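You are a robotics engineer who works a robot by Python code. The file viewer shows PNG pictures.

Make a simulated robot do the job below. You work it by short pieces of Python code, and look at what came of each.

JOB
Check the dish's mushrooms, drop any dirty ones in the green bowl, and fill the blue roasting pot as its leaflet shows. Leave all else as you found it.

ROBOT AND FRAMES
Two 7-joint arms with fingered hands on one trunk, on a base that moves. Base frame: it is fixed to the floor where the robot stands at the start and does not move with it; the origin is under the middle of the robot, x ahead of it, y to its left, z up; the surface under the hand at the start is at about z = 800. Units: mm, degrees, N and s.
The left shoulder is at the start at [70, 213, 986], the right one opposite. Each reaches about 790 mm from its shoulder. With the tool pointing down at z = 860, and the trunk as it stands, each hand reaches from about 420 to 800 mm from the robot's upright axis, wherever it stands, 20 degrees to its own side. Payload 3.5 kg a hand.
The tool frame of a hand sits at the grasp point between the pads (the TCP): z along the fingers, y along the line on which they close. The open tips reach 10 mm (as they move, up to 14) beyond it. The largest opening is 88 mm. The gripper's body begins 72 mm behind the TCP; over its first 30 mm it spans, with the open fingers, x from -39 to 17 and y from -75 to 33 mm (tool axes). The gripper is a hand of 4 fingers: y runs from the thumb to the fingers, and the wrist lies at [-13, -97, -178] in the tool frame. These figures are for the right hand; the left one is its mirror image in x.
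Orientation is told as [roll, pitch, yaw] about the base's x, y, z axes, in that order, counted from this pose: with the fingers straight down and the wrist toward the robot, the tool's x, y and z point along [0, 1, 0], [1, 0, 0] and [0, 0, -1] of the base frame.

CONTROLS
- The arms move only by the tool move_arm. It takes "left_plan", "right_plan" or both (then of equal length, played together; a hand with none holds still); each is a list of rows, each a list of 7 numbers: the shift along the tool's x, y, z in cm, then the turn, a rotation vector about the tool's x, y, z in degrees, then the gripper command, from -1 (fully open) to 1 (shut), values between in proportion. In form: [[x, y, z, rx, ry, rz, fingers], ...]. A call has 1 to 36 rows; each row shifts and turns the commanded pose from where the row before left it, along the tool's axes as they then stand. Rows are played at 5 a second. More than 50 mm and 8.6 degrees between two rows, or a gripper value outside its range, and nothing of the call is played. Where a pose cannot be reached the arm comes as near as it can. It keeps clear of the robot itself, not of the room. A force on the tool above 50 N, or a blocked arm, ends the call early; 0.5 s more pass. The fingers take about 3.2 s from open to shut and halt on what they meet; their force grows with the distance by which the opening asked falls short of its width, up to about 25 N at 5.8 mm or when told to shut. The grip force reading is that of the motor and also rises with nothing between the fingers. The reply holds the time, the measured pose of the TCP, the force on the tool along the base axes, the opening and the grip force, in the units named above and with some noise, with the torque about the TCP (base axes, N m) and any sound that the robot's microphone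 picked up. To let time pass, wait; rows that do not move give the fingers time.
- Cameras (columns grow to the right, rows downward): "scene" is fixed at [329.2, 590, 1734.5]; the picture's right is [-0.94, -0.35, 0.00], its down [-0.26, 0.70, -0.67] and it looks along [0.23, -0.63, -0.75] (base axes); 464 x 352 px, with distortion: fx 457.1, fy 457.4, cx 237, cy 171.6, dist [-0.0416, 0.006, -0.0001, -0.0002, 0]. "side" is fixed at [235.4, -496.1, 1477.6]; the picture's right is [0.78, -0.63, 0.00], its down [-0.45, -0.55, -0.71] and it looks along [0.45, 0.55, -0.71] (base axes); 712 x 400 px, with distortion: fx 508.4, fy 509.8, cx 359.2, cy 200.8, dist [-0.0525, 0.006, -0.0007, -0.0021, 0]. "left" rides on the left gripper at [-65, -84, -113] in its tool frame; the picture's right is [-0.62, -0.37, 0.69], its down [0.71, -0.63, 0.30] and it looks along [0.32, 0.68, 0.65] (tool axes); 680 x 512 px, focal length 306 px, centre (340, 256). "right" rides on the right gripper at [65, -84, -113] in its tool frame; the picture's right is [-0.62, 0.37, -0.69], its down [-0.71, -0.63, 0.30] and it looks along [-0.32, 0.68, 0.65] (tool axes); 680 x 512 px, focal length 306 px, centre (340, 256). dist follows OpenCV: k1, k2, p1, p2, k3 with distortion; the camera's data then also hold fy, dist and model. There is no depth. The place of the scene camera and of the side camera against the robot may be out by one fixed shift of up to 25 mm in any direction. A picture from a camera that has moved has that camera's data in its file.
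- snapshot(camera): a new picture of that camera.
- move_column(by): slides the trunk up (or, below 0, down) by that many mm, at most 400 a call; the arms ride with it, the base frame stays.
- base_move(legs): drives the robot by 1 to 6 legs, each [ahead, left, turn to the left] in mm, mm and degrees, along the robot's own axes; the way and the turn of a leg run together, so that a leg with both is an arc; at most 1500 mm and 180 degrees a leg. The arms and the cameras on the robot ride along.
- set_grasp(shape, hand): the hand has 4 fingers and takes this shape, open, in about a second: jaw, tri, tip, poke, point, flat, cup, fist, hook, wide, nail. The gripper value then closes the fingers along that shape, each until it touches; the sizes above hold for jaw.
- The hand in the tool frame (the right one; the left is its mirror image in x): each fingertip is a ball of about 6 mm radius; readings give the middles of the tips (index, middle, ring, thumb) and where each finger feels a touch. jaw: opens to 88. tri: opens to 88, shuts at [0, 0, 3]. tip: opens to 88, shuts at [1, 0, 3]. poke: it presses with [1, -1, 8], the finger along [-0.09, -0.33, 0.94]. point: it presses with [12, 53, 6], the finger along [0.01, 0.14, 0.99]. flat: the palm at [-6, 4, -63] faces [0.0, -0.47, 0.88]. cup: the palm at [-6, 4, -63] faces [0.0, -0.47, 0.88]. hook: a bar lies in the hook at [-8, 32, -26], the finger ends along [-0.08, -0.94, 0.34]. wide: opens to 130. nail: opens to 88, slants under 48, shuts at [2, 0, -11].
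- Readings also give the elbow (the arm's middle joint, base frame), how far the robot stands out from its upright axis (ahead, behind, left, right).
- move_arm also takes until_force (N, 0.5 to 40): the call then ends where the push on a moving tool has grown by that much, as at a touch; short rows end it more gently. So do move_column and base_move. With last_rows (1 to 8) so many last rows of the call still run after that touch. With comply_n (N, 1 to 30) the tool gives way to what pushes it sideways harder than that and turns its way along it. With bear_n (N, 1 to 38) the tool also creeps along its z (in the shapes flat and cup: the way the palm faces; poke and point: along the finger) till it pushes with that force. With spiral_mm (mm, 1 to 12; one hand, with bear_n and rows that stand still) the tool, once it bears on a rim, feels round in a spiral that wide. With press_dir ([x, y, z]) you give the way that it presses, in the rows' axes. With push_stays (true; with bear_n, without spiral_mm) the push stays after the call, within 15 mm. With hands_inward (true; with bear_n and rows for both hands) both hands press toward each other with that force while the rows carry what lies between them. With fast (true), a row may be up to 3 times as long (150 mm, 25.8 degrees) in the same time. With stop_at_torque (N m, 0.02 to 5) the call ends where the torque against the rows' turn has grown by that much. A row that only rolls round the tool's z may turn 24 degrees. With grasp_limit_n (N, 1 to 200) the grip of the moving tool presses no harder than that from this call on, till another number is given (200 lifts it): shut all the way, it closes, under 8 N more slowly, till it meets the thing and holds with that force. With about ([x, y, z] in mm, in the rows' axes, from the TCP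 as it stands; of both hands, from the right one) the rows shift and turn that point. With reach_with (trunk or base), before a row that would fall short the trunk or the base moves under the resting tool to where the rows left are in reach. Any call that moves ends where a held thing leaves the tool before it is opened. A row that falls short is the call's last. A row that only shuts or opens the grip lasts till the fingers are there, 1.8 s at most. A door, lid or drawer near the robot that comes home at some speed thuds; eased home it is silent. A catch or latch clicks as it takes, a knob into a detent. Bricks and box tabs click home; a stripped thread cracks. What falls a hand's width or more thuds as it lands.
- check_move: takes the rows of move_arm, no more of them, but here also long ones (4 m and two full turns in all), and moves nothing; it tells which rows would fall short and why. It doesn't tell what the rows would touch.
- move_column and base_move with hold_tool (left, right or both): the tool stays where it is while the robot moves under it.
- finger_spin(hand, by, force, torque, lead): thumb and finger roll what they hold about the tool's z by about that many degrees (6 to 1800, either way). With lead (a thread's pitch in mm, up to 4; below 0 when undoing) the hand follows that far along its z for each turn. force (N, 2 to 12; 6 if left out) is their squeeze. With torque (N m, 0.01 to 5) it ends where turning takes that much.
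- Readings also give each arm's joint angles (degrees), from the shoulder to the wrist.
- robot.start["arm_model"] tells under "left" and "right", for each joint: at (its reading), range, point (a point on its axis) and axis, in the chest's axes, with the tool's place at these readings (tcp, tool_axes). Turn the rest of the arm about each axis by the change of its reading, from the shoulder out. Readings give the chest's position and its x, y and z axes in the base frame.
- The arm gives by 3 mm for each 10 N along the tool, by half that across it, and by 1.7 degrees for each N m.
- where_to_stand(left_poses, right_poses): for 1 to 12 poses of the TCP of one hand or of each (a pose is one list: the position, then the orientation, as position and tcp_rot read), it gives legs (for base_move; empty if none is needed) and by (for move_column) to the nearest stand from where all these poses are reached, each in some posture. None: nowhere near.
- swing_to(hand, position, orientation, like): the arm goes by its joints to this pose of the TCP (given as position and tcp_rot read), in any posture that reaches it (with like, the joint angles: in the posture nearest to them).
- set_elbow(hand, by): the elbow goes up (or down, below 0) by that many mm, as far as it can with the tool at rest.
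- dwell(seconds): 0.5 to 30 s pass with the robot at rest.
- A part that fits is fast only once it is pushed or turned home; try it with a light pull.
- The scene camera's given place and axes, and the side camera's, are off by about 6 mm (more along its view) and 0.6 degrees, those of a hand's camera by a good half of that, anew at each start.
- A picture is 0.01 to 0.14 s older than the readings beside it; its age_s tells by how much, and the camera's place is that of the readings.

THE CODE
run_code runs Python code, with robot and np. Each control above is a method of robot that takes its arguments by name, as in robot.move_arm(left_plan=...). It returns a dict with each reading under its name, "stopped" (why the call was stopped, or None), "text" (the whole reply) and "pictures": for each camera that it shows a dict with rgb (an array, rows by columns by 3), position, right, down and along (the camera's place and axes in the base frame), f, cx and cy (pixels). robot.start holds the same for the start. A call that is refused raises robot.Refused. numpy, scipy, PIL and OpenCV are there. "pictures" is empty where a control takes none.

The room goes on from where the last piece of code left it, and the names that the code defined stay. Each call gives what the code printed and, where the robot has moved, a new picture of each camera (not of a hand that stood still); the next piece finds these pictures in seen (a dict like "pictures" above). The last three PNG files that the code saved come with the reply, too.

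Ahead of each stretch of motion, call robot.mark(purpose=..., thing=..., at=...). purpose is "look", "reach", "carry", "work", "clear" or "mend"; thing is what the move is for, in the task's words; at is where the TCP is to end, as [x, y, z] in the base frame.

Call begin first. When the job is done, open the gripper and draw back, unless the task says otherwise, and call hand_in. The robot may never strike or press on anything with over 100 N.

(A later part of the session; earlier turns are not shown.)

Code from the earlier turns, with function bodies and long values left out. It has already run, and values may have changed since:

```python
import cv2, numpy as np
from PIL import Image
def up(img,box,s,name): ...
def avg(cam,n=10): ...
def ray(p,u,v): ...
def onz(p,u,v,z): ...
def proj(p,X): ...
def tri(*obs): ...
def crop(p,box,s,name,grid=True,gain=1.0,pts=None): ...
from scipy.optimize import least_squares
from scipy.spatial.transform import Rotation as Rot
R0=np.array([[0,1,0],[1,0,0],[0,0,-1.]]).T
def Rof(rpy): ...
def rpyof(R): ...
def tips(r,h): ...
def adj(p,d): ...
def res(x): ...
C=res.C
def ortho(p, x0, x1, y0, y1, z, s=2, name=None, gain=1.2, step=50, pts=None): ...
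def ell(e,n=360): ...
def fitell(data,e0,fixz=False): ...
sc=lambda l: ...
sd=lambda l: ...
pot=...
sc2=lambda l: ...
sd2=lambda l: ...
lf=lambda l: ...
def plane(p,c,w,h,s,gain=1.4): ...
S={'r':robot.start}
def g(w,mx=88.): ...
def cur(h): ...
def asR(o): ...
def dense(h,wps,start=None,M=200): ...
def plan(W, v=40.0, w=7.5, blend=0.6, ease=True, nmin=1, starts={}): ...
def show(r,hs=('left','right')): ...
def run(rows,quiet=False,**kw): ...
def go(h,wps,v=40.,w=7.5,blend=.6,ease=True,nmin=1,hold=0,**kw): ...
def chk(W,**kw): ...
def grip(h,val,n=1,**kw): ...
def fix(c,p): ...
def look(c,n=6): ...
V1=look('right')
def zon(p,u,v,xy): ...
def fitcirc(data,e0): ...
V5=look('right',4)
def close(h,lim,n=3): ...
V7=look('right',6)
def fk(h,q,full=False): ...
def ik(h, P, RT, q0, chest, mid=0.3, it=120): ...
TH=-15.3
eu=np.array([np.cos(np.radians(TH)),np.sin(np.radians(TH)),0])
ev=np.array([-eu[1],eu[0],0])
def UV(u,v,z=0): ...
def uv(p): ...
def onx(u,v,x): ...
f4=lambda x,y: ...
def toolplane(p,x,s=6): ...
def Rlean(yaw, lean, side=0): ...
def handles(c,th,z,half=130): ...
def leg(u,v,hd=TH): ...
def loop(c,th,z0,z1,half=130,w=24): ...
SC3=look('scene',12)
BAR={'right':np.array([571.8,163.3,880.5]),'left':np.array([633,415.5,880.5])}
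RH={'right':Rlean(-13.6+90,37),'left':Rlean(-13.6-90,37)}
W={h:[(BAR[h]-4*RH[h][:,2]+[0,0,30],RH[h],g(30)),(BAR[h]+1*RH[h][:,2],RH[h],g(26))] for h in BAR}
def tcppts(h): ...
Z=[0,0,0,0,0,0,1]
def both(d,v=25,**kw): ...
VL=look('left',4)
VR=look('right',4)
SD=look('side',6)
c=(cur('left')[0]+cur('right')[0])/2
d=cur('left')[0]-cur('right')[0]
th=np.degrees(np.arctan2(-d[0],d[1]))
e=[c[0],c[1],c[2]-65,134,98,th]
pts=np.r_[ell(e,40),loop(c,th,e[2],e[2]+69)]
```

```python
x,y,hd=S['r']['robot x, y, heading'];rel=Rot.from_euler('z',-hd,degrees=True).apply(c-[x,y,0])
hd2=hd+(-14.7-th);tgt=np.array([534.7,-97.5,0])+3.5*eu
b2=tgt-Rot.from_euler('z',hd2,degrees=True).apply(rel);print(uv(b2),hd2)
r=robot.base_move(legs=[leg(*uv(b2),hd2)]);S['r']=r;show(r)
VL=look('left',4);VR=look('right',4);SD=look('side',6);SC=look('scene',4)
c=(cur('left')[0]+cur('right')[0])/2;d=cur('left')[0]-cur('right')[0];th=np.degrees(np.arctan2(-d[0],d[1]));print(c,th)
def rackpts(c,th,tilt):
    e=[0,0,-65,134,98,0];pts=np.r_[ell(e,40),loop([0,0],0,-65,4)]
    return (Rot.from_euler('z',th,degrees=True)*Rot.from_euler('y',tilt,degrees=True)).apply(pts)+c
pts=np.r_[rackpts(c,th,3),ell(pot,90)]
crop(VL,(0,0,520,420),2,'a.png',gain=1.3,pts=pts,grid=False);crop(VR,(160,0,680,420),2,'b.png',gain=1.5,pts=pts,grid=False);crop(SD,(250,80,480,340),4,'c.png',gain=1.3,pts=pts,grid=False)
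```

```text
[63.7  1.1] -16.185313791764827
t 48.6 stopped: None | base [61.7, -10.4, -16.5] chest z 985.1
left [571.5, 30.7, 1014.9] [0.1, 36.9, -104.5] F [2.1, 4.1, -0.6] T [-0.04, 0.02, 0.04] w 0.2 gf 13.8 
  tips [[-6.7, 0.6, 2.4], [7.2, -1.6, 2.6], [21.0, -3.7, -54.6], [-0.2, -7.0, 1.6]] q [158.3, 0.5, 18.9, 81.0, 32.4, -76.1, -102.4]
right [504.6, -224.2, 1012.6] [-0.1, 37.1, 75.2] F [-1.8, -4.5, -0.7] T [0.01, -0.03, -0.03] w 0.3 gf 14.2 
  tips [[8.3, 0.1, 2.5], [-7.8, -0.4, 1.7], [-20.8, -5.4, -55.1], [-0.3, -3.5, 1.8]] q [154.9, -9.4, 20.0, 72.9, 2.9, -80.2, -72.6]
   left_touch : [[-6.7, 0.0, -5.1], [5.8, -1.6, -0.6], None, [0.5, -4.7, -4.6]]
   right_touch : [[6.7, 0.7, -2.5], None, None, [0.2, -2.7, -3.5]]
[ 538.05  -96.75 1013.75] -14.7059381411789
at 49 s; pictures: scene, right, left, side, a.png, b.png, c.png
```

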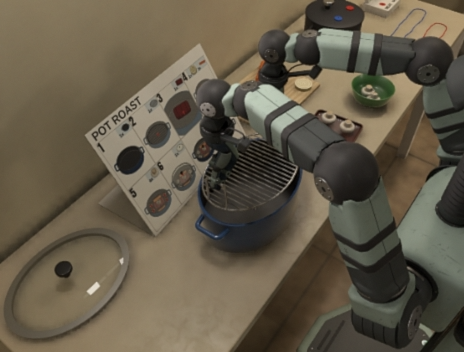

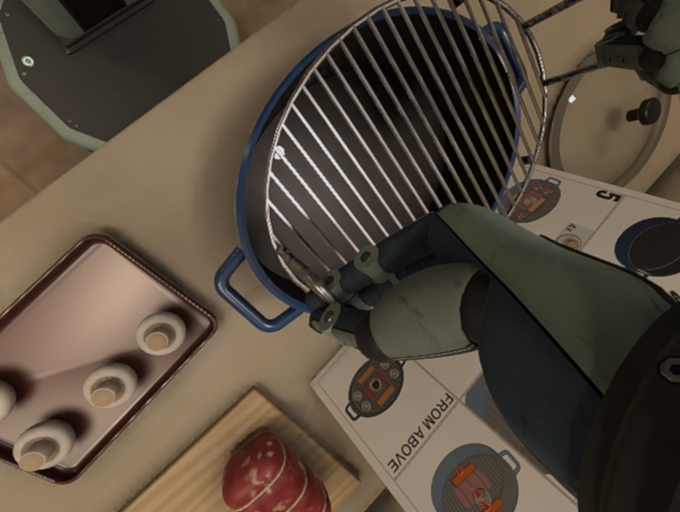

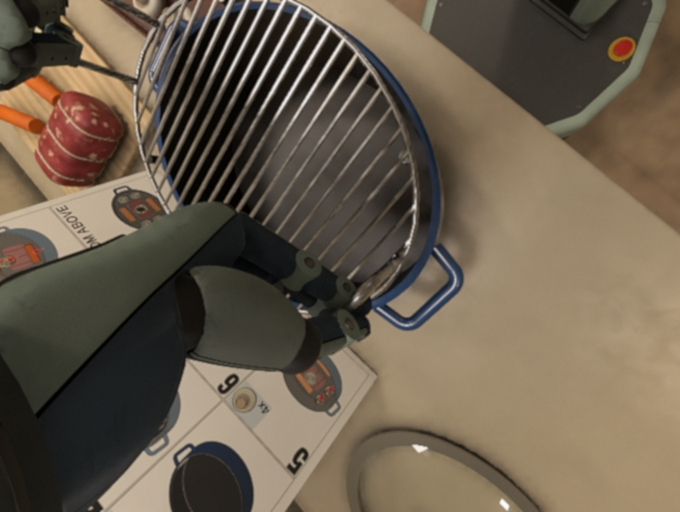

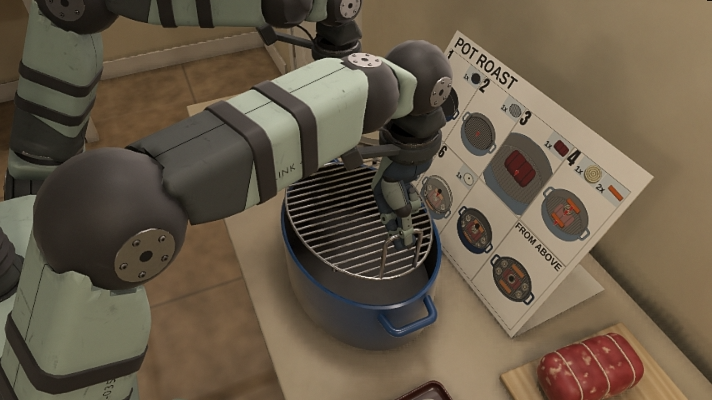

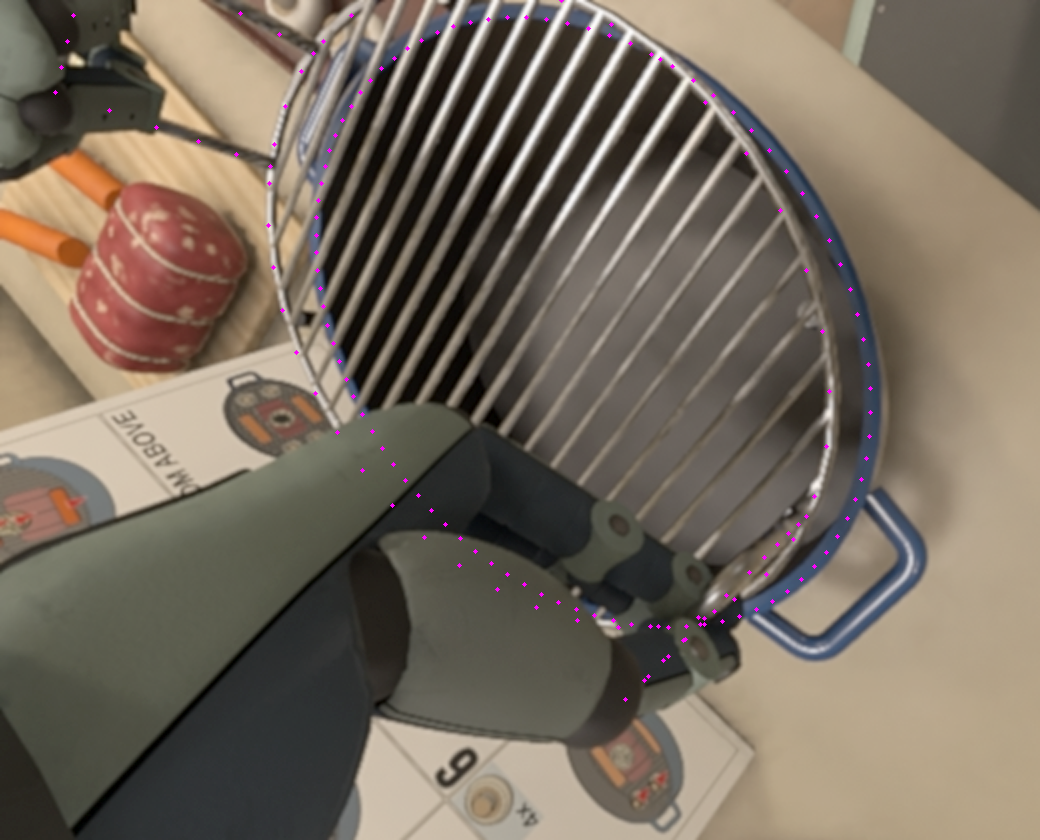

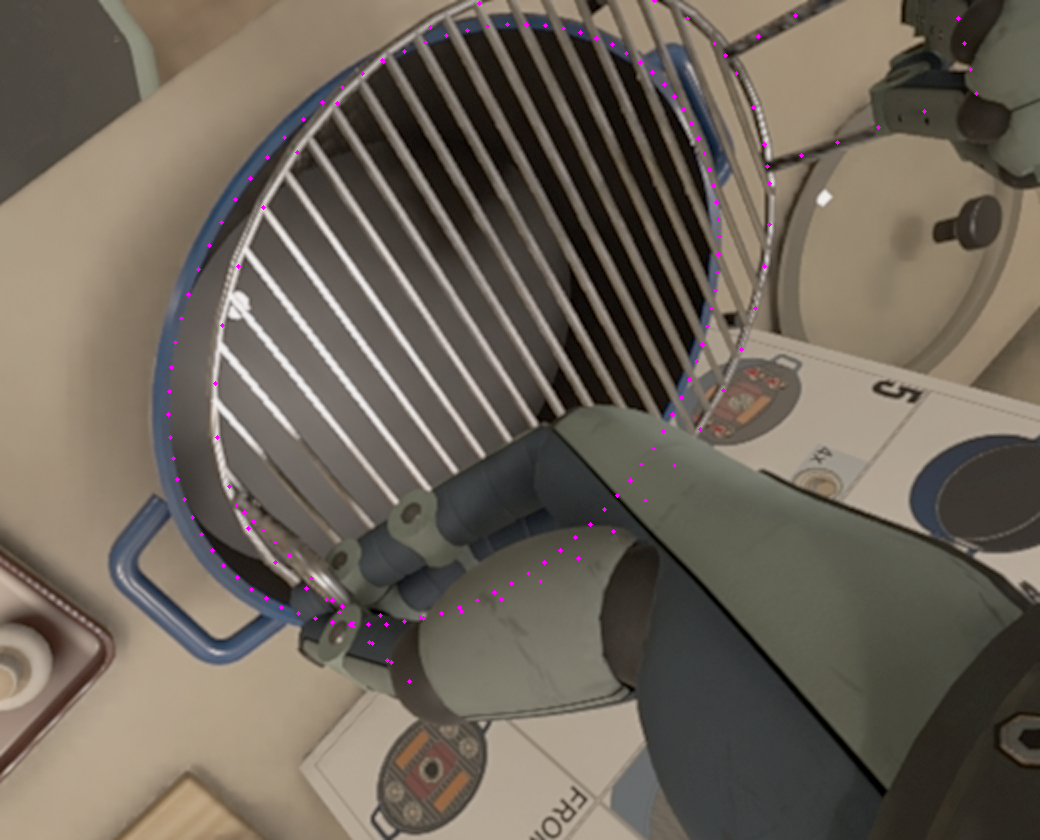

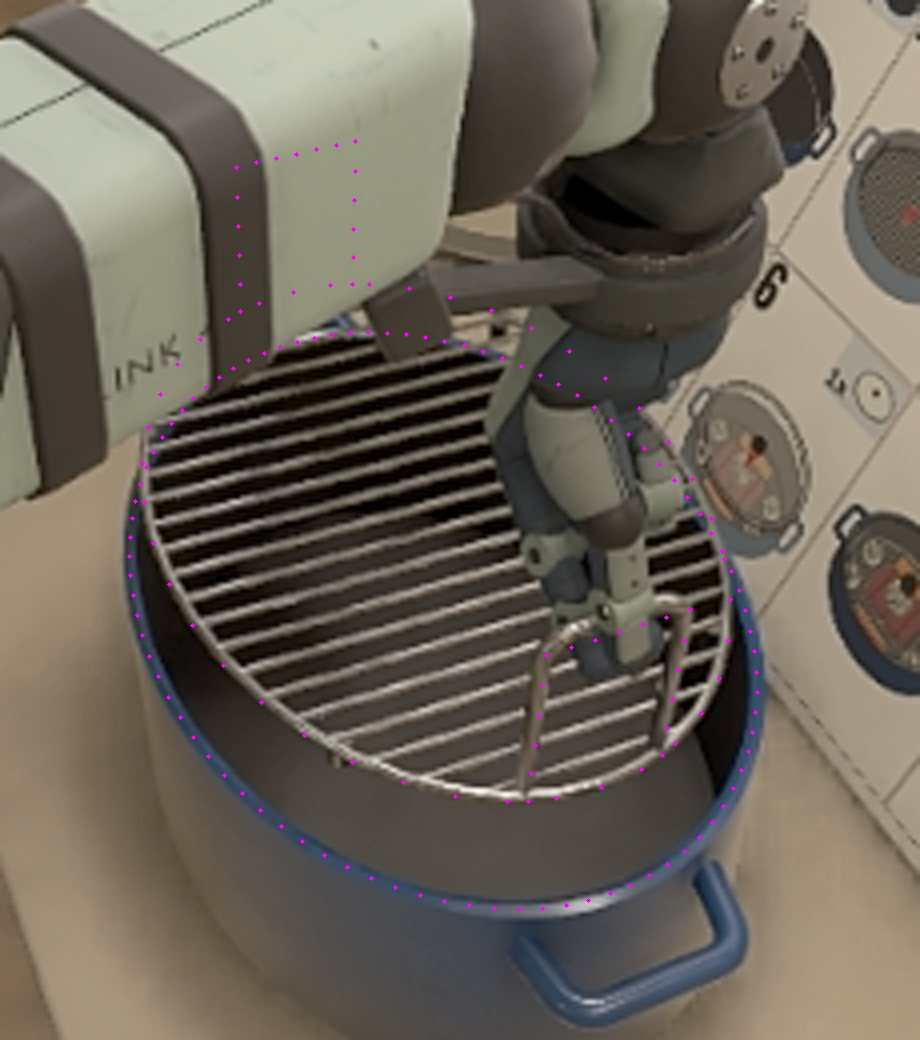

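```python
VL_over,VR_over=VL,VR
tc=np.array([534.7,-97.5,0])+2.0*eu-1.0*ev
dxy=tc-c;dxy[2]=0
W={h:[(np.r_[(cur(h)[0]+dxy)[:2],995],None,None),(np.r_[(cur(h)[0]+dxy)[:2],932],None,None)] for h in('left','right')}
r=run(plan(W,v=16))
if not r['stopped'] and max(abs(r['left_ft_force'][2]),abs(r['right_ft_force'][2]))<3:
    r=both(-1.5*eu+[0,0,-52],v=6,until_force=3.5)
VL=look('left',3);VR=look('right',3);SD=look('side',4)
crop(VL,(150,0,520,420),2,'a.png',gain=1.5,grid=False);crop(VR,(160,0,530,420),2,'b.png',gain=1.7,grid=False);crop(SD,(250,140,480,360),4,'c.png',gain=1.3,grid=False)
```

```text
t 50.4 stopped: None | base [61.6, -10.6, -16.5] chest z 985.5
left [569.7, 26.3, 932.0] [0.2, 37.0, -104.4] F [1.5, 4.3, -1.7] T [-0.03, 0.04, -0.02] w 0.2 gf 13.8 
  tips [[-7.7, 0.4, 2.7], [6.0, -1.0, 1.1], [21.0, -3.7, -54.6], [-0.6, -6.3, 2.0]] q [153.3, 5.1, 23.1, 92.2, 30.8, -60.5, -96.8]
right [501.3, -226.5, 933.1] [-0.1, 37.1, 75.2] F [-2.0, -5.5, -0.7] T [0.02, 0.02, -0.02] w 0.3 gf 14.4 
  tips [[8.3, 0.1, 2.5], [-7.8, -0.4, 1.7], [-20.8, -5.4, -55.1], [-0.3, -3.5, 1.8]] q [152.2, -9.8, 19.5, 84.6, 2.2, -65.8, -71.9]
   left_touch : [[-7.0, 0.2, -4.9], None, None, [0.3, -3.9, -3.5]]
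   right_touch : [[7.5, 0.9, -2.7], None, None, [-0.2, -3.1, -2.8]]
   left joints allow a turn about the tool's z of : [60.0, -110.0]
   right joints allow a turn about the tool's z of : [60.0, -30.0]
t 53.0 stopped: None | base [61.6, -10.6, -16.5] chest z 985.6
left [566.6, 26.7, 880.4] [0.3, 37.0, -104.4] F [1.0, 4.5, 1.6] T [-0.01, 0.01, 0.0] w 0.2 gf 14.0 
  tips [[-7.7, 0.4, 2.7], [6.0, -1.0, 1.1], [21.0, -3.7, -54.6], [-0.6, -6.3, 2.0]] q [148.8, 6.6, 23.7, 97.4, 28.9, -51.5, -94.0]
right [500.7, -227.2, 882.1] [-0.2, 37.0, 75.1] F [-0.8, -4.1, 0.4] T [0.01, -0.08, -0.03] w 0.3 gf 13.8 
  tips [[8.3, 0.1, 2.5], [-8.0, -1.1, 0.9], [-20.8, -5.4, -55.1], [-0.3, -3.5, 1.8]] q [148.5, -10.9, 18.8, 89.1, 1.8, -57.4, -71.7]
   left_touch : [[-6.9, -0.1, -5.4], None, None, [-0.8, -4.4, -3.4]]
   right_touch : [[7.2, 0.9, -3.4], None, None, [1.1, -3.0, -3.5]]
   left joints allow a turn about the tool's z of : [70.0, -110.0]
   right joints allow a turn about the tool's z of : [60.0, -70.0]
at 53 s; pictures: scene, right, left, side, a.png, b.png, c.png
```

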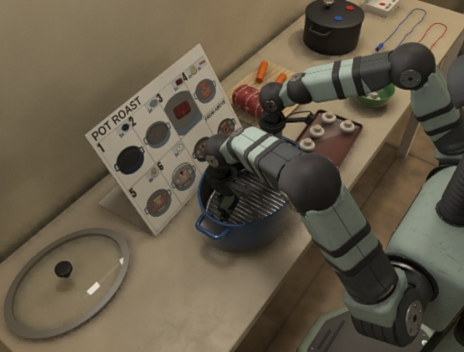

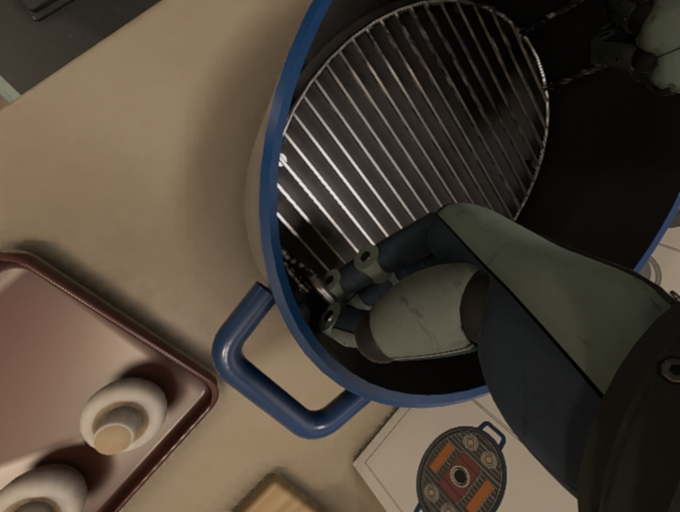

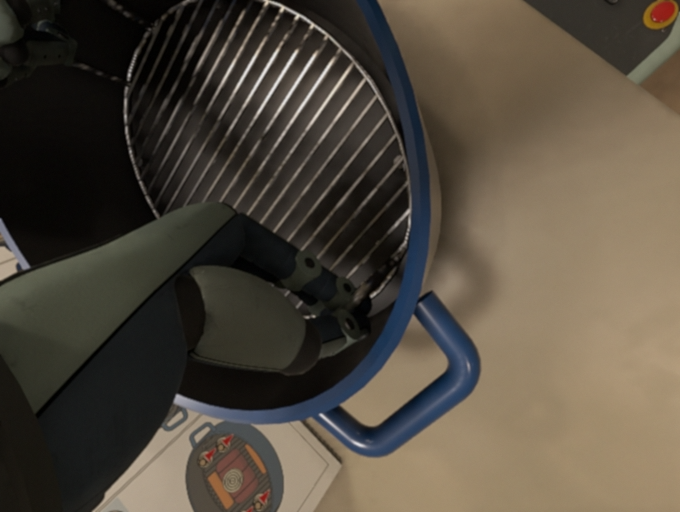

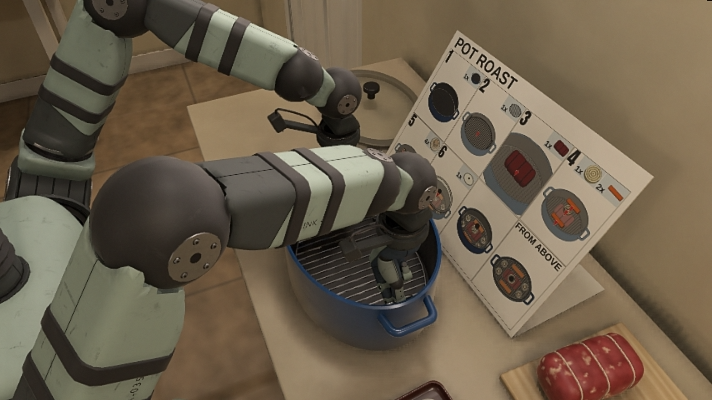

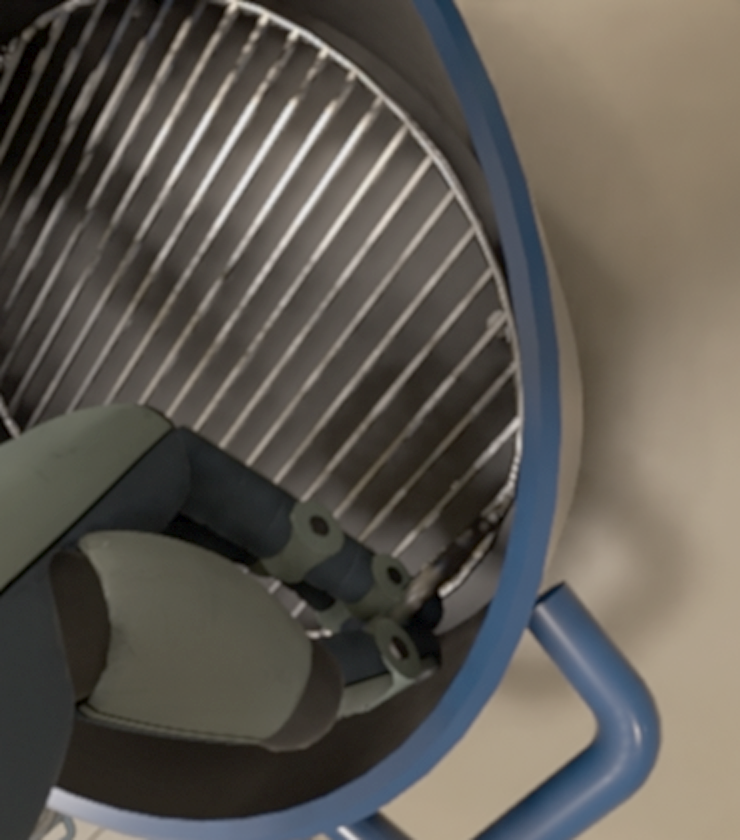

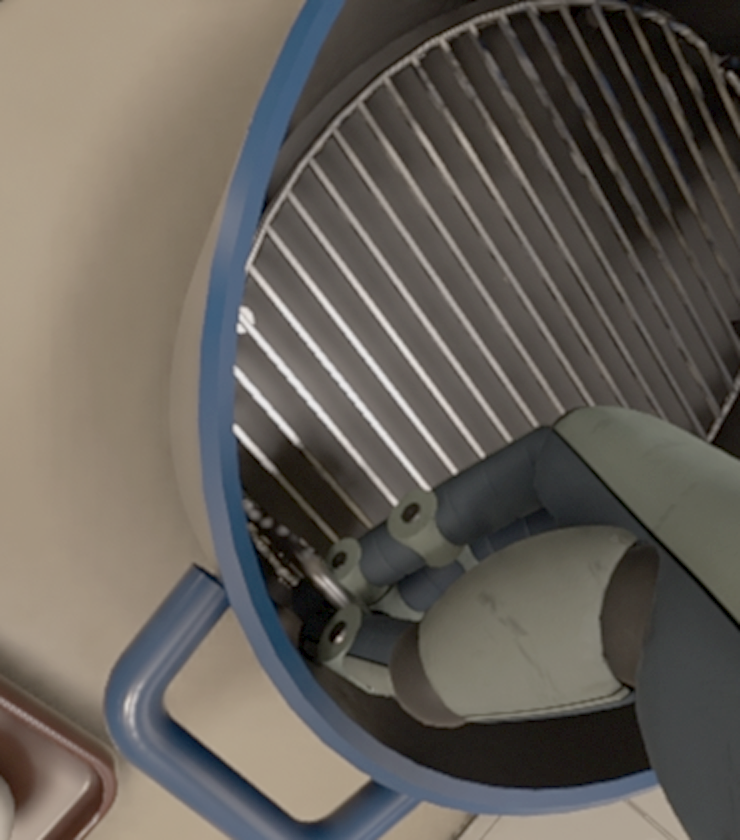

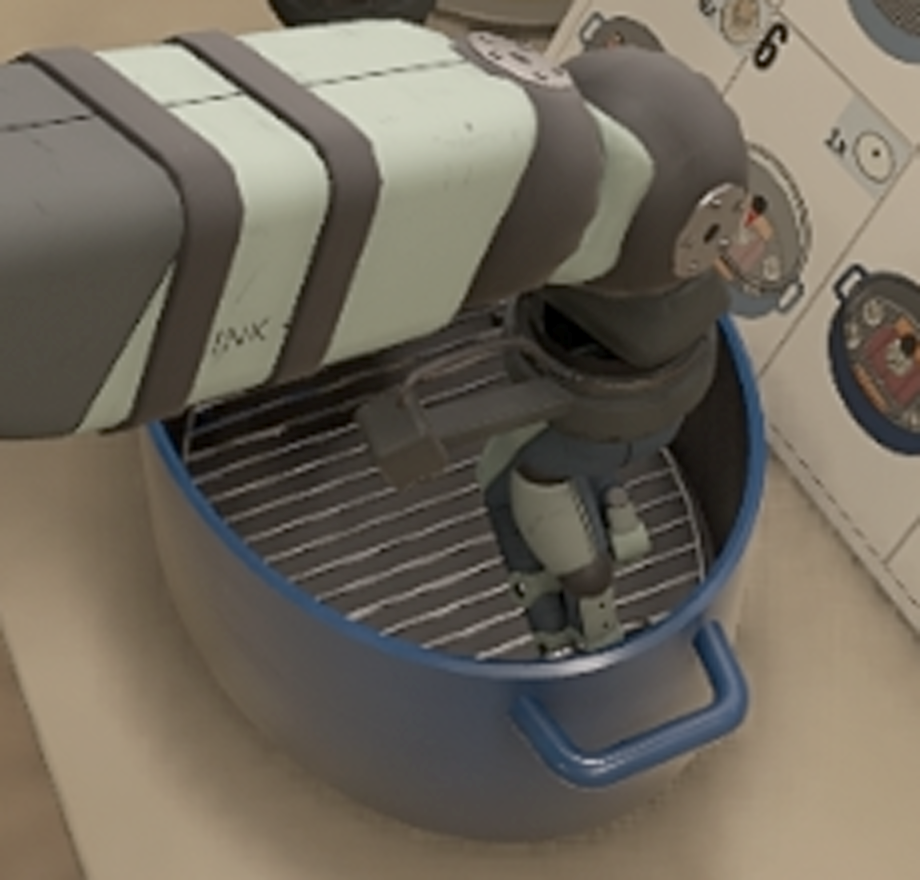

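```python
robot.mark(purpose='clear',thing='rack',at=[506,-210,945])
rows=[[0,y,z,0,0,0,g(14)] for y,z in[(0.02,0),(0.05,-0.05),(0.08,-0.15),(0.07,-0.3),(0,-0.5)]]
r=run({'left_plan':rows,'right_plan':rows})
VL=look('left',3);VR=look('right',3)
crop(VL,(240,200,440,400),4,'a.png',gain=1.6,grid=False);crop(VR,(240,200,440,400),4,'b.png',gain=1.8,grid=False)
```

```text
t 55.5 stopped: None | base [61.6, -10.6, -16.5] chest z 985.5
left [564.1, 17.1, 887.6] [0.2, 36.9, -104.8] F [-0.8, -1.9, -0.3] T [-0.01, 0.01, 0.02] w 16.8 gf 0.2 
  tips [[-7.3, 13.5, 3.7], [7.2, 12.6, 2.9], [20.5, -5.9, -47.0], [-0.2, -20.5, 3.0]] q [149.4, 5.8, 24.7, 96.7, 28.9, -52.8, -93.2]
right [503.4, -215.3, 888.2] [-0.1, 37.0, 75.4] F [1.9, 4.4, -2.4] T [0.02, 0.0, 0.04] w 16.4 gf 0.1 
  tips [[7.9, 13.2, 4.2], [-6.7, 11.9, 3.4], [-20.9, -5.7, -47.1], [-1.0, -18.3, 2.4]] q [148.7, -11.6, 20.0, 87.8, 1.9, -58.7, -70.7]
   left_touch : [None, None, None, [-3.0, -23.5, 11.6]]
   right_touch : [None, None, None, [1.7, -20.9, 10.3]]
   left joints allow a turn about the tool's z of : [60.0, -100.0]
   right joints allow a turn about the tool's z of : [50.0, -70.0]
at 55 s; pictures: scene, right, left, side, a.png, b.png
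```

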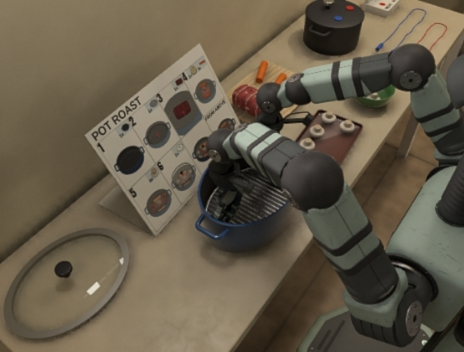

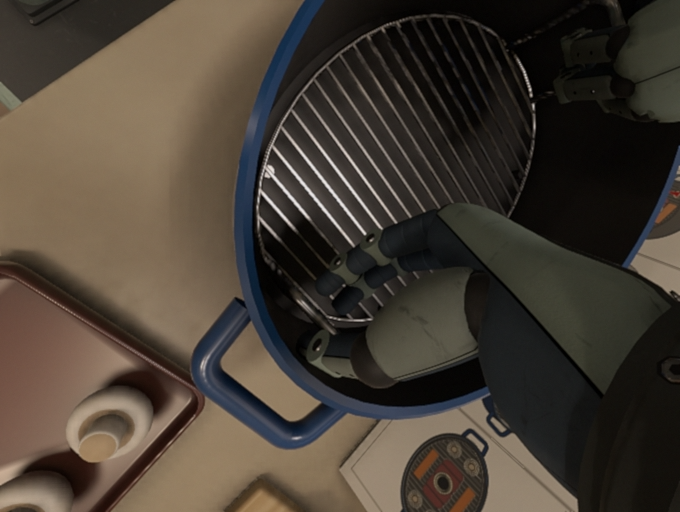

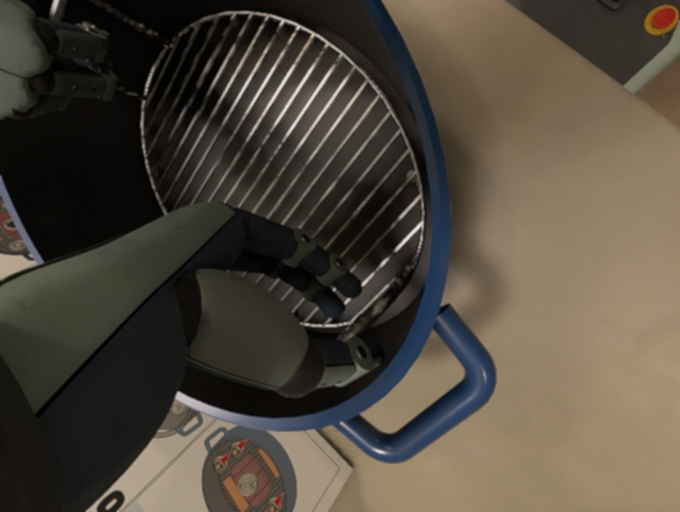

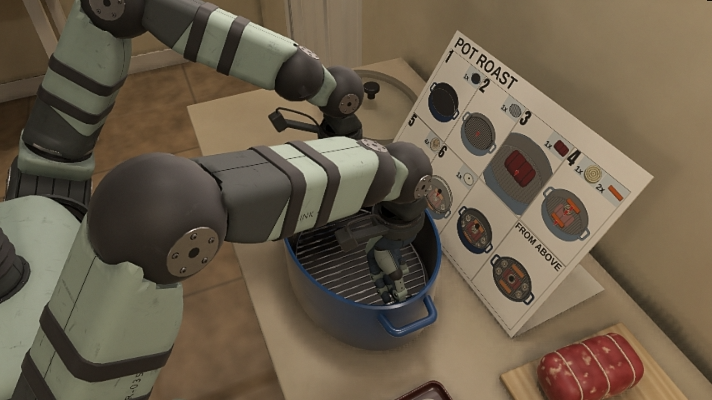

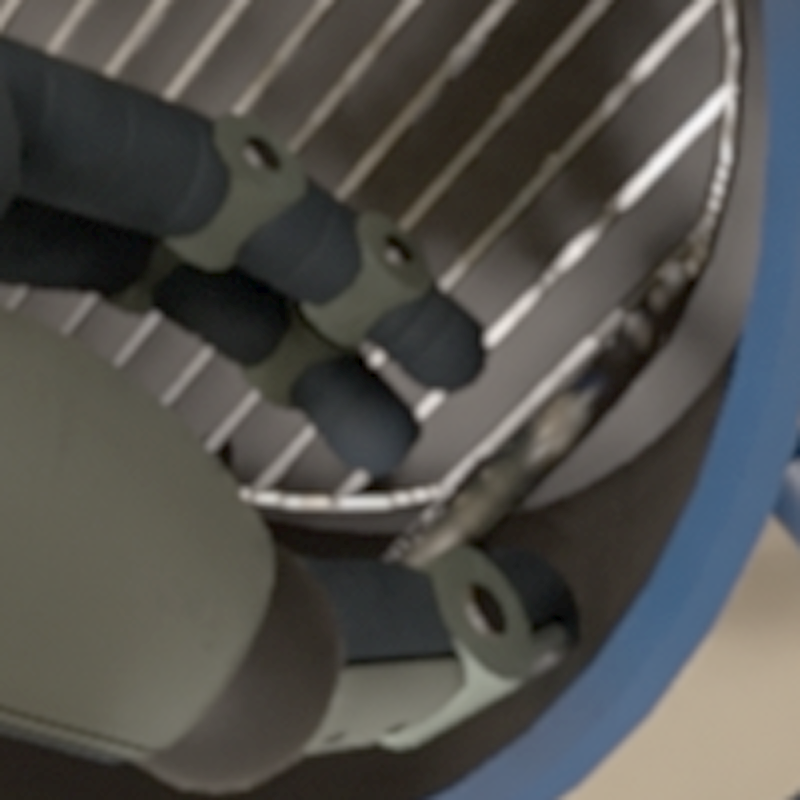

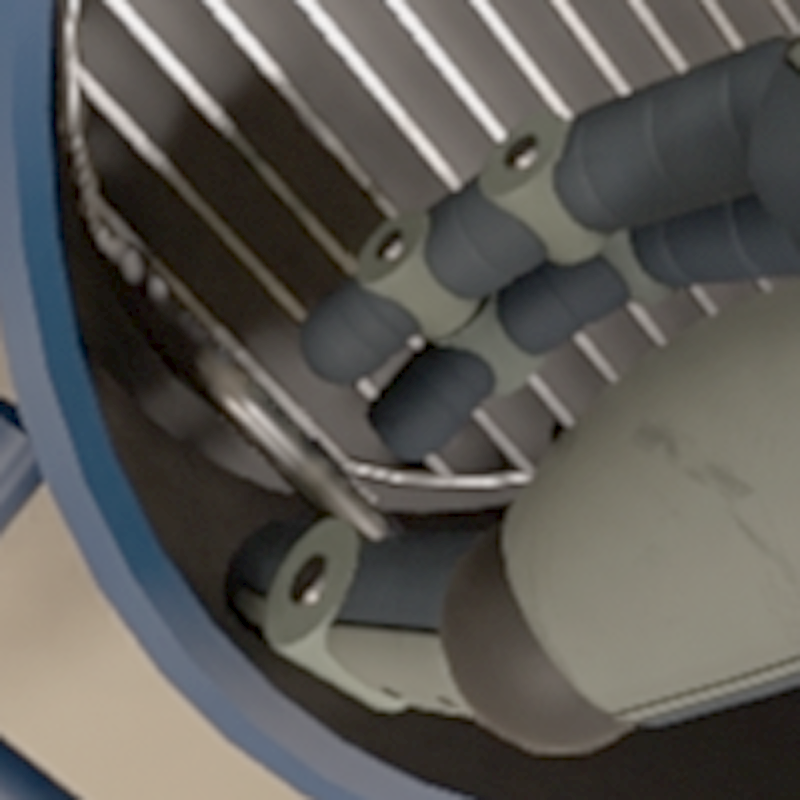

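```python
a=ortho(SC3,480,760,-680,-360,835,2.5,step=20)
Image.fromarray(a).save('a.png')
crop(SC3,(222,50,322,135),10,'b.png',gain=1.2)
def blob(p,uv0,kind):
    im=p['rgb'].astype(float)+1;R_,G_,B_=im[...,0],im[...,1],im[...,2]
    m=((R_/G_>1.55)&(G_/B_<1.45)&(R_>35)) if kind=='meat' else ((R_/G_>1.6)&(G_/B_>1.7)&(R_>45))
    m=cv2.morphologyEx(m.astype(np.uint8),cv2.MORPH_CLOSE,np.ones((5,5) if kind=='meat' else (1,1),np.uint8))
    n,lab=cv2.connectedComponents(m);ys,xs=np.nonzero(m);i=np.argmin((xs-uv0[0])**2+(ys-uv0[1])**2)
    ys,xs=np.nonzero(lab==lab[ys[i],xs[i]]);return np.c_[xs,ys].astype(float)
dirs=np.array([[np.cos(t),np.sin(t)] for t in np.linspace(0,2*np.pi,24,endpoint=False)])
sph=Rot.random(400,random_state=1).apply([0,0,1]);sph=np.abs(sph);sph=np.r_[sph[:120],np.eye(3)]
sg=np.array([[i,j,k] for i in(1,-1) for j in(1,-1) for k in(1,-1)])
def rbox(e):
    x,y,z,th,a,b,c,rr=e
    P=((np.array([a,b,c])-rr+sph*rr)[None]*sg[:,None]).reshape(-1,3)
    return Rot.from_euler('z',th,degrees=True).apply(P)+[x,y,z]
views=[(SC3,(252,101)),(V1,(400,170)),(V7,(405,120)),(V5,(425,60)),(VL_over,(80,138))]
sup=[(blob(p,u,'meat')@dirs.T).max(0)+.5 for p,u in views]
def rr_(e): return np.concatenate([((proj(p,rbox(e))@dirs.T).max(0)-s_) for (p,u),s_ in zip(views,sup)])
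q=least_squares(rr_,[650,-455,840,-30,62,35,29,18],loss='soft_l1',diff_step=1e-4);roast=q.x;print(roast.round(1),np.abs(q.fun).reshape(len(views),-1).mean(1).round(1))
crop(VL_over,(0,60,160,200),6,'c.png',gain=1.2)
```

```text
[ 645.4 -444.5  847.7  -21.7   63.6   34.4   26.5   16.7] [0.6 1.  1.  1.3 1.3]
at 55 s; pictures: a.png, b.png, c.png
```

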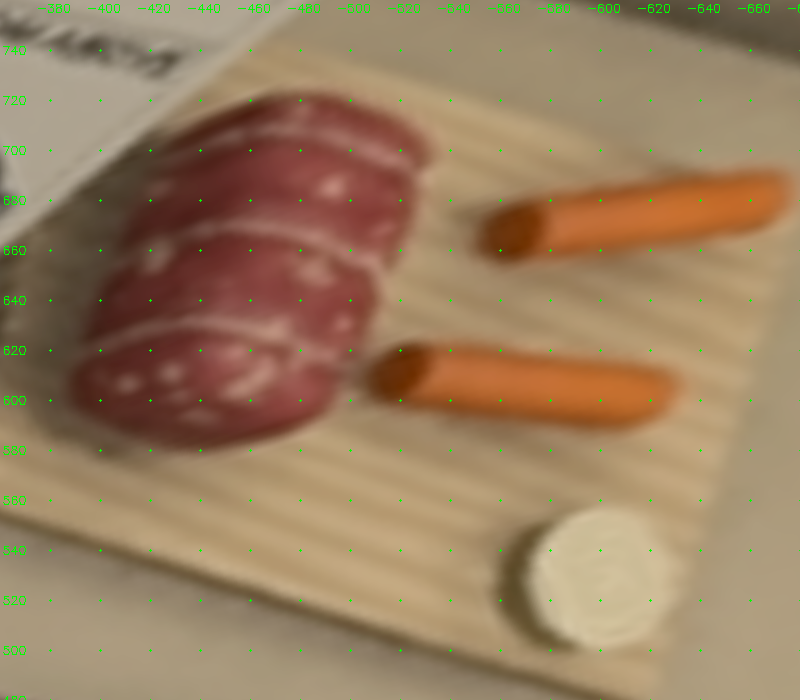

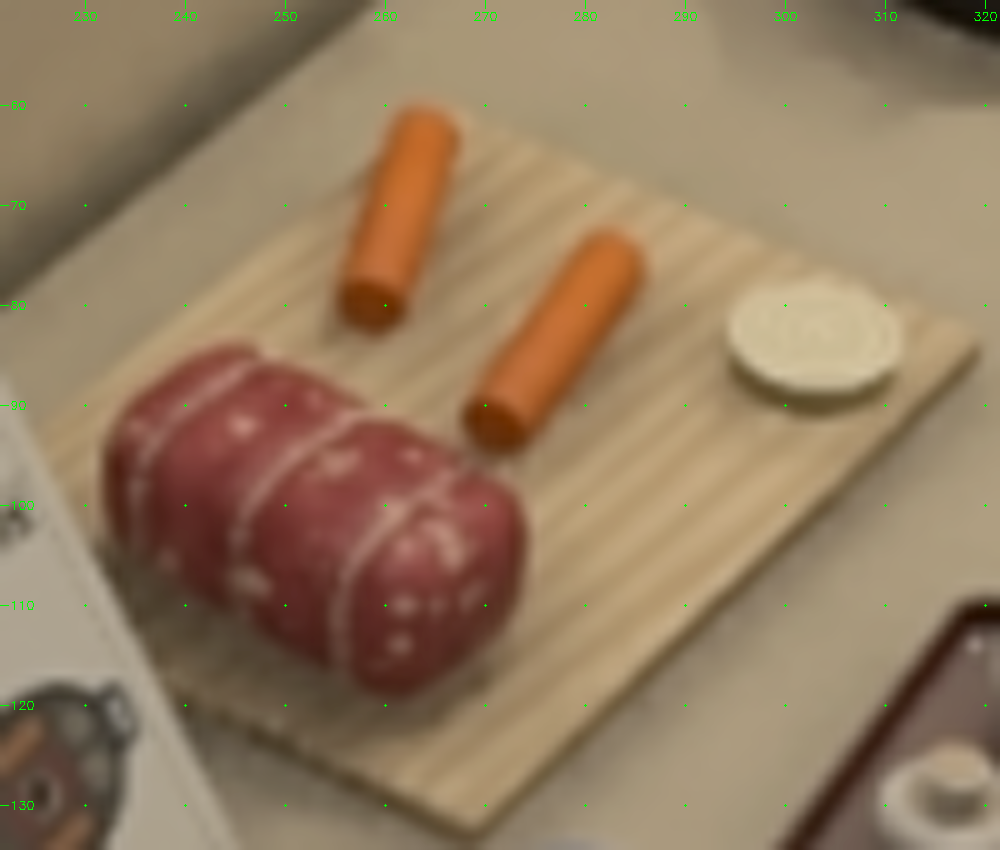

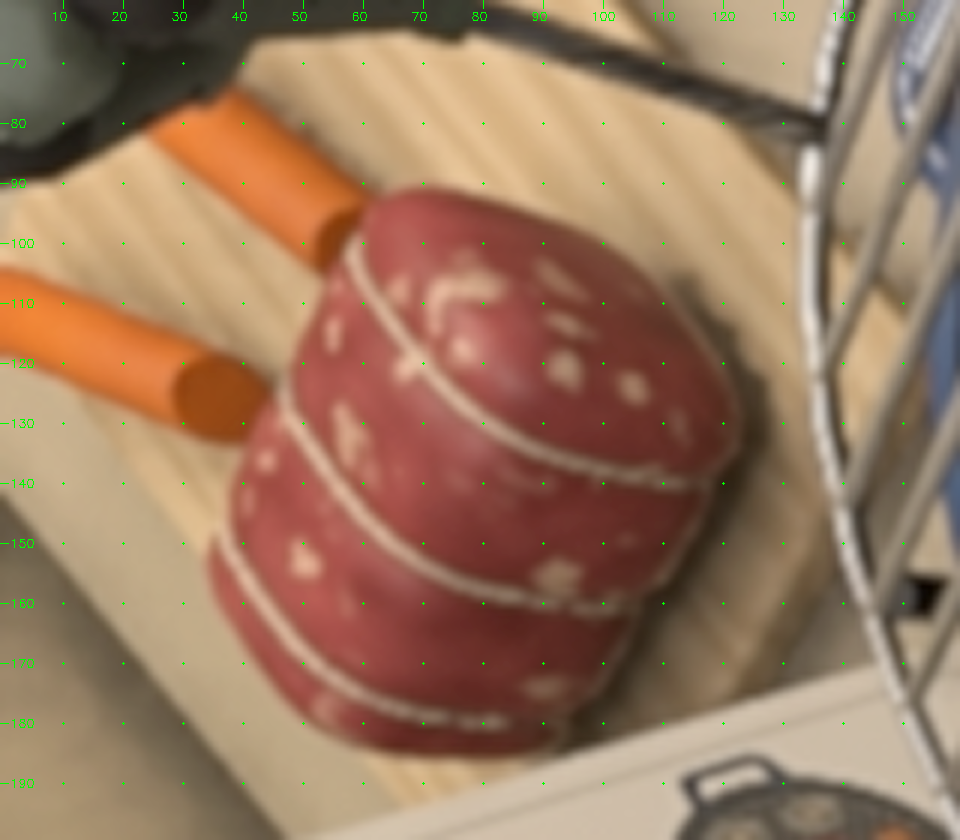

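```python
print('onion',tri((SC3,303,83.2),(C['right'],436.5,454)))
print('c2 end',tri((SC3,258.5,80),(VL_over,36.3,125.7)),'c1 end',tri((SC3,271.3,92),(VL_over,59,100.5)))
CA=[(onz(SC3,271.3,92,827.5),onz(SC3,282.3,75.5,827.5)),(onz(SC3,258.5,80,827.5),onz(SC3,264,62.8,827.5))]
for a,b in CA: d=a-b;print(((a+b)/2).round(1),uv((a+b)/2),np.linalg.norm(d).round(),np.degrees(np.arctan2(-d[0],d[1])).round(1))
def hand(w,shape='tri',h='right'):
    ws=[0,17,30,60,88];I=lambda v:np.interp(w,ws,v);out=[]
    def chain(P):
        P=np.array(P,float)
        for a,b in zip(P[:-1],P[1:]):
            for t in np.linspace(0,1,5): out.append(a+(b-a)*t)
    chain([[0,-(w/2+6.5),3,6.5],[0,I([-20,-25,-31,-41.5,-46]),-17.5,8],[0,I([-27,-30.5,-34,-37,-36.5]),-39,9],[0,-28,-58,14.5],[0,-24,-74,14]])
    for x,ex in ([(7.5,0),(-7.5,4)] if shape=='tri' else [(5,0),(-9,4),(-23,0)]):
        chain([[x,w/2+6,3,6],[x,I([12.5,21,26,38,46])+ex/2,-11,6.5],[x,I([23,31,35,39,41])+ex,-29,7],[x,24,-64,9]])
    if shape=='tri': chain([[-21,-6,-46,6],[-21,-3,-32,6.5],[-22,17,-29,7],[-24,22,-64,9]])
    for x in(-27,-11,5): chain([[x,20,-68,12],[x,-15,-86,13],[x,-50,-106,18]])
    for t in np.linspace(0,2*np.pi,16,endpoint=False): out.append([-13+27*np.cos(t),-56+27*.8*np.sin(t),-122-27*.6*np.sin(t),11])
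    chain([[10,-65,-125,8],[68,-91,-119,10]]);out.append([68,-91,-119,22]);out.append([-13,-97,-178,39])
    out=np.array(out,float)
    if h=='left': out[:,0]*=-1
    return out
# pot frame: x across (away from the robot), y along (left)
def dwall(P):
    f=np.hypot(P[:,0]/108,P[:,1]/148);gn=np.hypot(P[:,0]/108**2,P[:,1]/148**2)/np.maximum(f,1e-6)+1e-9
    d=np.abs((f-1)/gn);return np.hypot(d,np.maximum(P[:,2]-912,0))-2.5
def droast(P,o=(0,0)):
    q=np.abs(P-[o[0],o[1],848])-(np.array([34.8,63.6,30])-19);return np.linalg.norm(np.maximum(q,0),axis=1)+np.minimum(q.max(1),0)-19
def dloops(P):
    dy=np.abs(P[:,1])-130
    return np.minimum(np.sqrt(dy**2+(np.abs(P[:,0])-24)**2+np.maximum(P[:,2]-885,0)**2),np.sqrt(dy**2+np.maximum(np.abs(P[:,0])-24,0)**2+(P[:,2]-885)**2))-2.5
def dcar(P,x,y=0): return np.hypot(np.maximum(np.hypot(P[:,0]-x,P[:,2]-831)-12.5,0),np.maximum(np.abs(P[:,1]-y)-49,0))
def dmush(P,m):
    rr=np.hypot(P[:,0]-m[0],P[:,1]-m[1]);z=P[:,2]-832
    return np.maximum.reduce([rr-22,(rr-21.5)*.83+(z-2.5)*.56,z-22])
def clear(p,R,ws,shape,ms=(),cars=(),ro=(0,0),det=False):
    H=np.vstack([hand(w,shape) for w in ws]);P=H[:,:3]@R.T+p
    D={'wall':dwall(P),'roast':droast(P,ro),'loops':dloops(P),'rack':P[:,2]-818.5}
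    for i,m in enumerate(ms):D['m%d'%i]=dmush(P,m)
    for i,x in enumerate(cars):D['c%d'%i]=dcar(P,*np.atleast_1d(x))
    D={k:float((v-H[:,3]).min()) for k,v in D.items()}
    return {k:round(v,1) for k,v in D.items()} if det else min(D.values())
import functools;hand=functools.lru_cache(None)(hand)
for x0 in(66,-66):
    best=[]
    for lean in range(-30,41,5):
        R=Rlean(0,lean)
        for x in range(x0-10,x0+11,2):
            for dz in range(0,60,2):
                if clear(np.array([x,0,831+dz])-R[:,2]*2,R,(22,29),'jaw')>0.5: best.append((dz,abs(x-x0),lean,x));break
    print(x0,sorted(best)[:6])
```

```text
onion (array([ 530. , -605.9,  829.6]), [0.4, 0.4])
c2 end (array([ 667.6, -569.5,  831.9]), [1.0, 1.0]) c1 end (array([ 610.1, -520.3,  835.4]), [0.1, 0.1])
[ 608.8 -577.9  827.5] [ 739.7 -396.8] 96.0 -4.9
[ 676.8 -624.   827.5] [ 817.5 -423.3] 98.0 7.5
66 [(40, 2, -15, 68), (40, 2, -10, 64), (40, 6, -20, 72), (40, 8, -25, 74), (40, 10, -25, 76), (42, 0, -15, 66)]
-66 [(34, 2, 10, -68), (34, 6, 15, -72), (36, 0, 10, -66), (36, 2, 5, -64), (36, 4, 0, -62), (36, 4, 15, -70)]
at 55 s; pictures: none, as the robot has not moved
```

```python
def msearch(m,others,yaws=range(-90,136,15),leans=(-15,0,15),sides=(-12,0,12),cars=(66,-66),ro=(0,0),mg=1,ws=(37,48),offs=(-6,-3,0,3,6)):
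    out=[]
    for yaw in yaws:
        b=None
        for lean in leans:
            for side in sides:
                R=Rlean(yaw,lean,side)
                for dx in offs:
                    for dy in offs:
                        for dz in(0,4,8,12,18,24):
                            cst=dz+np.hypot(dx,dy)+.25*np.hypot(lean,side)
                            if b and cst>=b[0]:break
                            if clear(np.array([m[0]+dx,m[1]+dy,832+dz])-R[:,2]*2,R,ws,'tri',others,cars,ro)>mg: b=(round(float(cst),1),yaw,lean,side,dx,dy,dz);break
        if b: out.append(b)
    return sorted(out)
for m in[(31,96),(-31,96),(31,-96),(-31,-96)]:
    print(m,'first',msearch(m,[])[:5]);print(m,'second',msearch(m,[(-m[0],m[1])])[:5])
```

```text
(31, 96) first [(0.0, -30, 0, 0, 0, 0, 0), (0.0, -15, 0, 0, 0, 0, 0), (3.0, 135, 0, -12, 0, 0, 0), (4.2, 0, 0, 0, -3, -3, 0), (7.8, 15, -15, 0, 0, 0, 4)]
(31, 96) second [(0.0, -30, 0, 0, 0, 0, 0), (0.0, -15, 0, 0, 0, 0, 0), (3.0, 135, 0, -12, 0, 0, 0), (6.0, 0, 0, 0, 0, -6, 0), (10.8, -45, 15, 0, 3, 0, 4)]
(-31, 96) first [(0.0, 0, 0, 0, 0, 0, 0), (0.0, 15, 0, 0, 0, 0, 0), (0.0, 30, 0, 0, 0, 0, 0), (3.0, 45, 0, 12, 0, 0, 0), (9.0, 60, 0, 12, 0, -6, 0)]
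(-31, 96) second [(0.0, 0, 0, 0, 0, 0, 0), (0.0, 15, 0, 0, 0, 0, 0), (0.0, 30, 0, 0, 0, 0, 0), (3.0, 45, 0, 12, 0, 0, 0), (9.0, 60, 0, 12, 0, -6, 0)]
(31, -96) first [(3.0, 15, 0, -12, 0, 0, 0), (3.0, 45, 0, -12, 0, 0, 0), (7.0, 30, 0, -12, 0, 0, 4), (7.2, 0, 0, -12, -3, 3, 0), (8.8, -15, -15, -12, 0, 0, 4)]
(31, -96) second [(3.0, 15, 0, -12, 0, 0, 0), (3.0, 45, 0, -12, 0, 0, 0), (7.0, 30, 0, -12, 0, 0, 4), (8.8, -15, -15, -12, 0, 0, 4), (9.0, 0, 0, -12, 0, 6, 0)]
(-31, -96) first [(3.0, -45, 0, -12, 0, 0, 0), (3.0, -30, 0, -12, 0, 0, 0), (3.0, -15, 0, -12, 0, 0, 0), (3.0, 0, 0, -12, 0, 0, 0), (7.8, 15, 15, 0, 0, 0, 4)]
(-31, -96) second [(3.0, -45, 0, -12, 0, 0, 0), (3.0, -30, 0, -12, 0, 0, 0), (3.0, -15, 0, -12, 0, 0, 0), (3.0, 0, 0, -12, 0, 0, 0), (10.8, 135, 15, 0, 0, -3, 4)]
at 55 s; pictures: none, as the robot has not moved
```

```python
import time
print('table leg',uv(onz(SC3,402,157,0)))
def csearch(x0,cx=-32,ro=(0,0),mg=.5):
    best=[]
    for tilt in range(10,41,2):
        for lean in range(-25,26,5):
            R=(Rot.from_euler('x',tilt,degrees=True)*Rot.from_euler('y',lean,degrees=True)).as_matrix()@R0
            for x in range(x0-6,x0+7,2):
                t=np.radians(tilt);end=np.array([x,-49-12.5*np.sin(t),818.5+12.5*np.cos(t)])
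                p=end-R@np.array([cx-49,0,2])
                if clear(p,R,(22,29),'jaw',ro=ro)>mg: best.append((tilt,abs(x-x0),lean,x,p.round()))
    return sorted(best,key=lambda b:b[:2])[:4]
for x0 in(66,-66): print(x0,csearch(x0))
def Rtilt(yaw,lean,tilt): return (Rot.from_euler('z',yaw,degrees=True)*Rot.from_euler('x',tilt,degrees=True)*Rot.from_euler('y',lean,degrees=True)).as_matrix()@R0
POSES=[('roast',UV(740,-258,843),Rlean(68.3,0)),('roast up',UV(690,-240,965),Rlean(55,0)),('over',UV(540,47,975),Rlean(TH,0)),('place',UV(540,47,847),Rlean(TH,0)),
('onion',UV(671,-445,823),Rlean(TH-15,0)),('c1',UV(734,-365,830),Rlean(-5,0)),('c2',UV(805,-393,830),Rlean(7.5,-10)),
('cf',UV(606,70,870),Rtilt(TH,-15,28)),('cn',UV(474,70,866),Rtilt(TH,10,28)),
('m0',UV(528,-217,819),Rlean(TH+20,0)),('m2',UV(531,-357,819),Rlean(TH+20,0)),('m5',UV(469,-354,819),Rlean(TH+35,0)),
('pFL',UV(571,143,834),Rlean(TH-15,0)),('pNL',UV(509,143,834),Rlean(TH+25,0)),('pFR',UV(571,-49,834),Rlean(TH+20,0,-12)),('pNR',UV(509,-49,834),Rlean(TH-10,0,-12))]
q0=[150,5,-35,100,-30,-20,-30];t0=time.time()
for ub,vb,hd in[(110,-100,0),(110,-30,0),(80,-60,15),(60,-100,20),(40,-100,30),(70,-140,30),(20,-140,40)]:
    ch=np.r_[UV(ub,vb,986),TH+hd];bad=[]
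    for n,p,R in POSES:
        q,e,el=ik('right',p,R,q0,ch,it=60)
        if e>.5 or q[3]<25 or q[3]>140: bad.append((n,e,q[3]))
    print(ub,vb,hd,bad,round(time.time()-t0))
```

```text
table leg [  406.4 -1208.5]
66 [(32, 2, -15, 68, array([ 67.,  12., 874.])), (32, 2, -10, 64, array([ 64.,  12., 874.])), (34, 0, -15, 66, array([ 65.,  10., 876.])), (34, 2, -10, 64, array([ 64.,  10., 876.]))]
-66 [(40, 2, 10, -68, array([-68.,   4., 882.])), (40, 6, 15, -72, array([-71.,   4., 882.]))]
110 -100 0 [('m5', 0.0, np.float64(142.0)), ('pFL', 68.4, np.float64(67.0)), ('pNL', 13.9, np.float64(77.0))] 0
110 -30 0 [('pFL', 28.4, np.float64(72.0))] 1
80 -60 15 [('m0', 0.0, np.float64(143.0)), ('pFL', 1.0, np.float64(61.0))] 1
60 -100 20 [('m0', 0.0, np.float64(142.0)), ('m5', 0.0, np.float64(142.0)), ('pFL', 7.9, np.float64(50.0))] 2
40 -100 30 [('m0', 0.2, np.float64(144.0))] 2
70 -140 30 [('m0', 20.8, np.float64(144.0)), ('m2', 0.0, np.float64(144.0)), ('m5', 20.7, np.float64(144.0))] 2
20 -140 40 [('m0', 3.0, np.float64(144.0)), ('m5', 0.0, np.float64(141.0))] 3
at 55 s; pictures: none, as the robot has not moved
```

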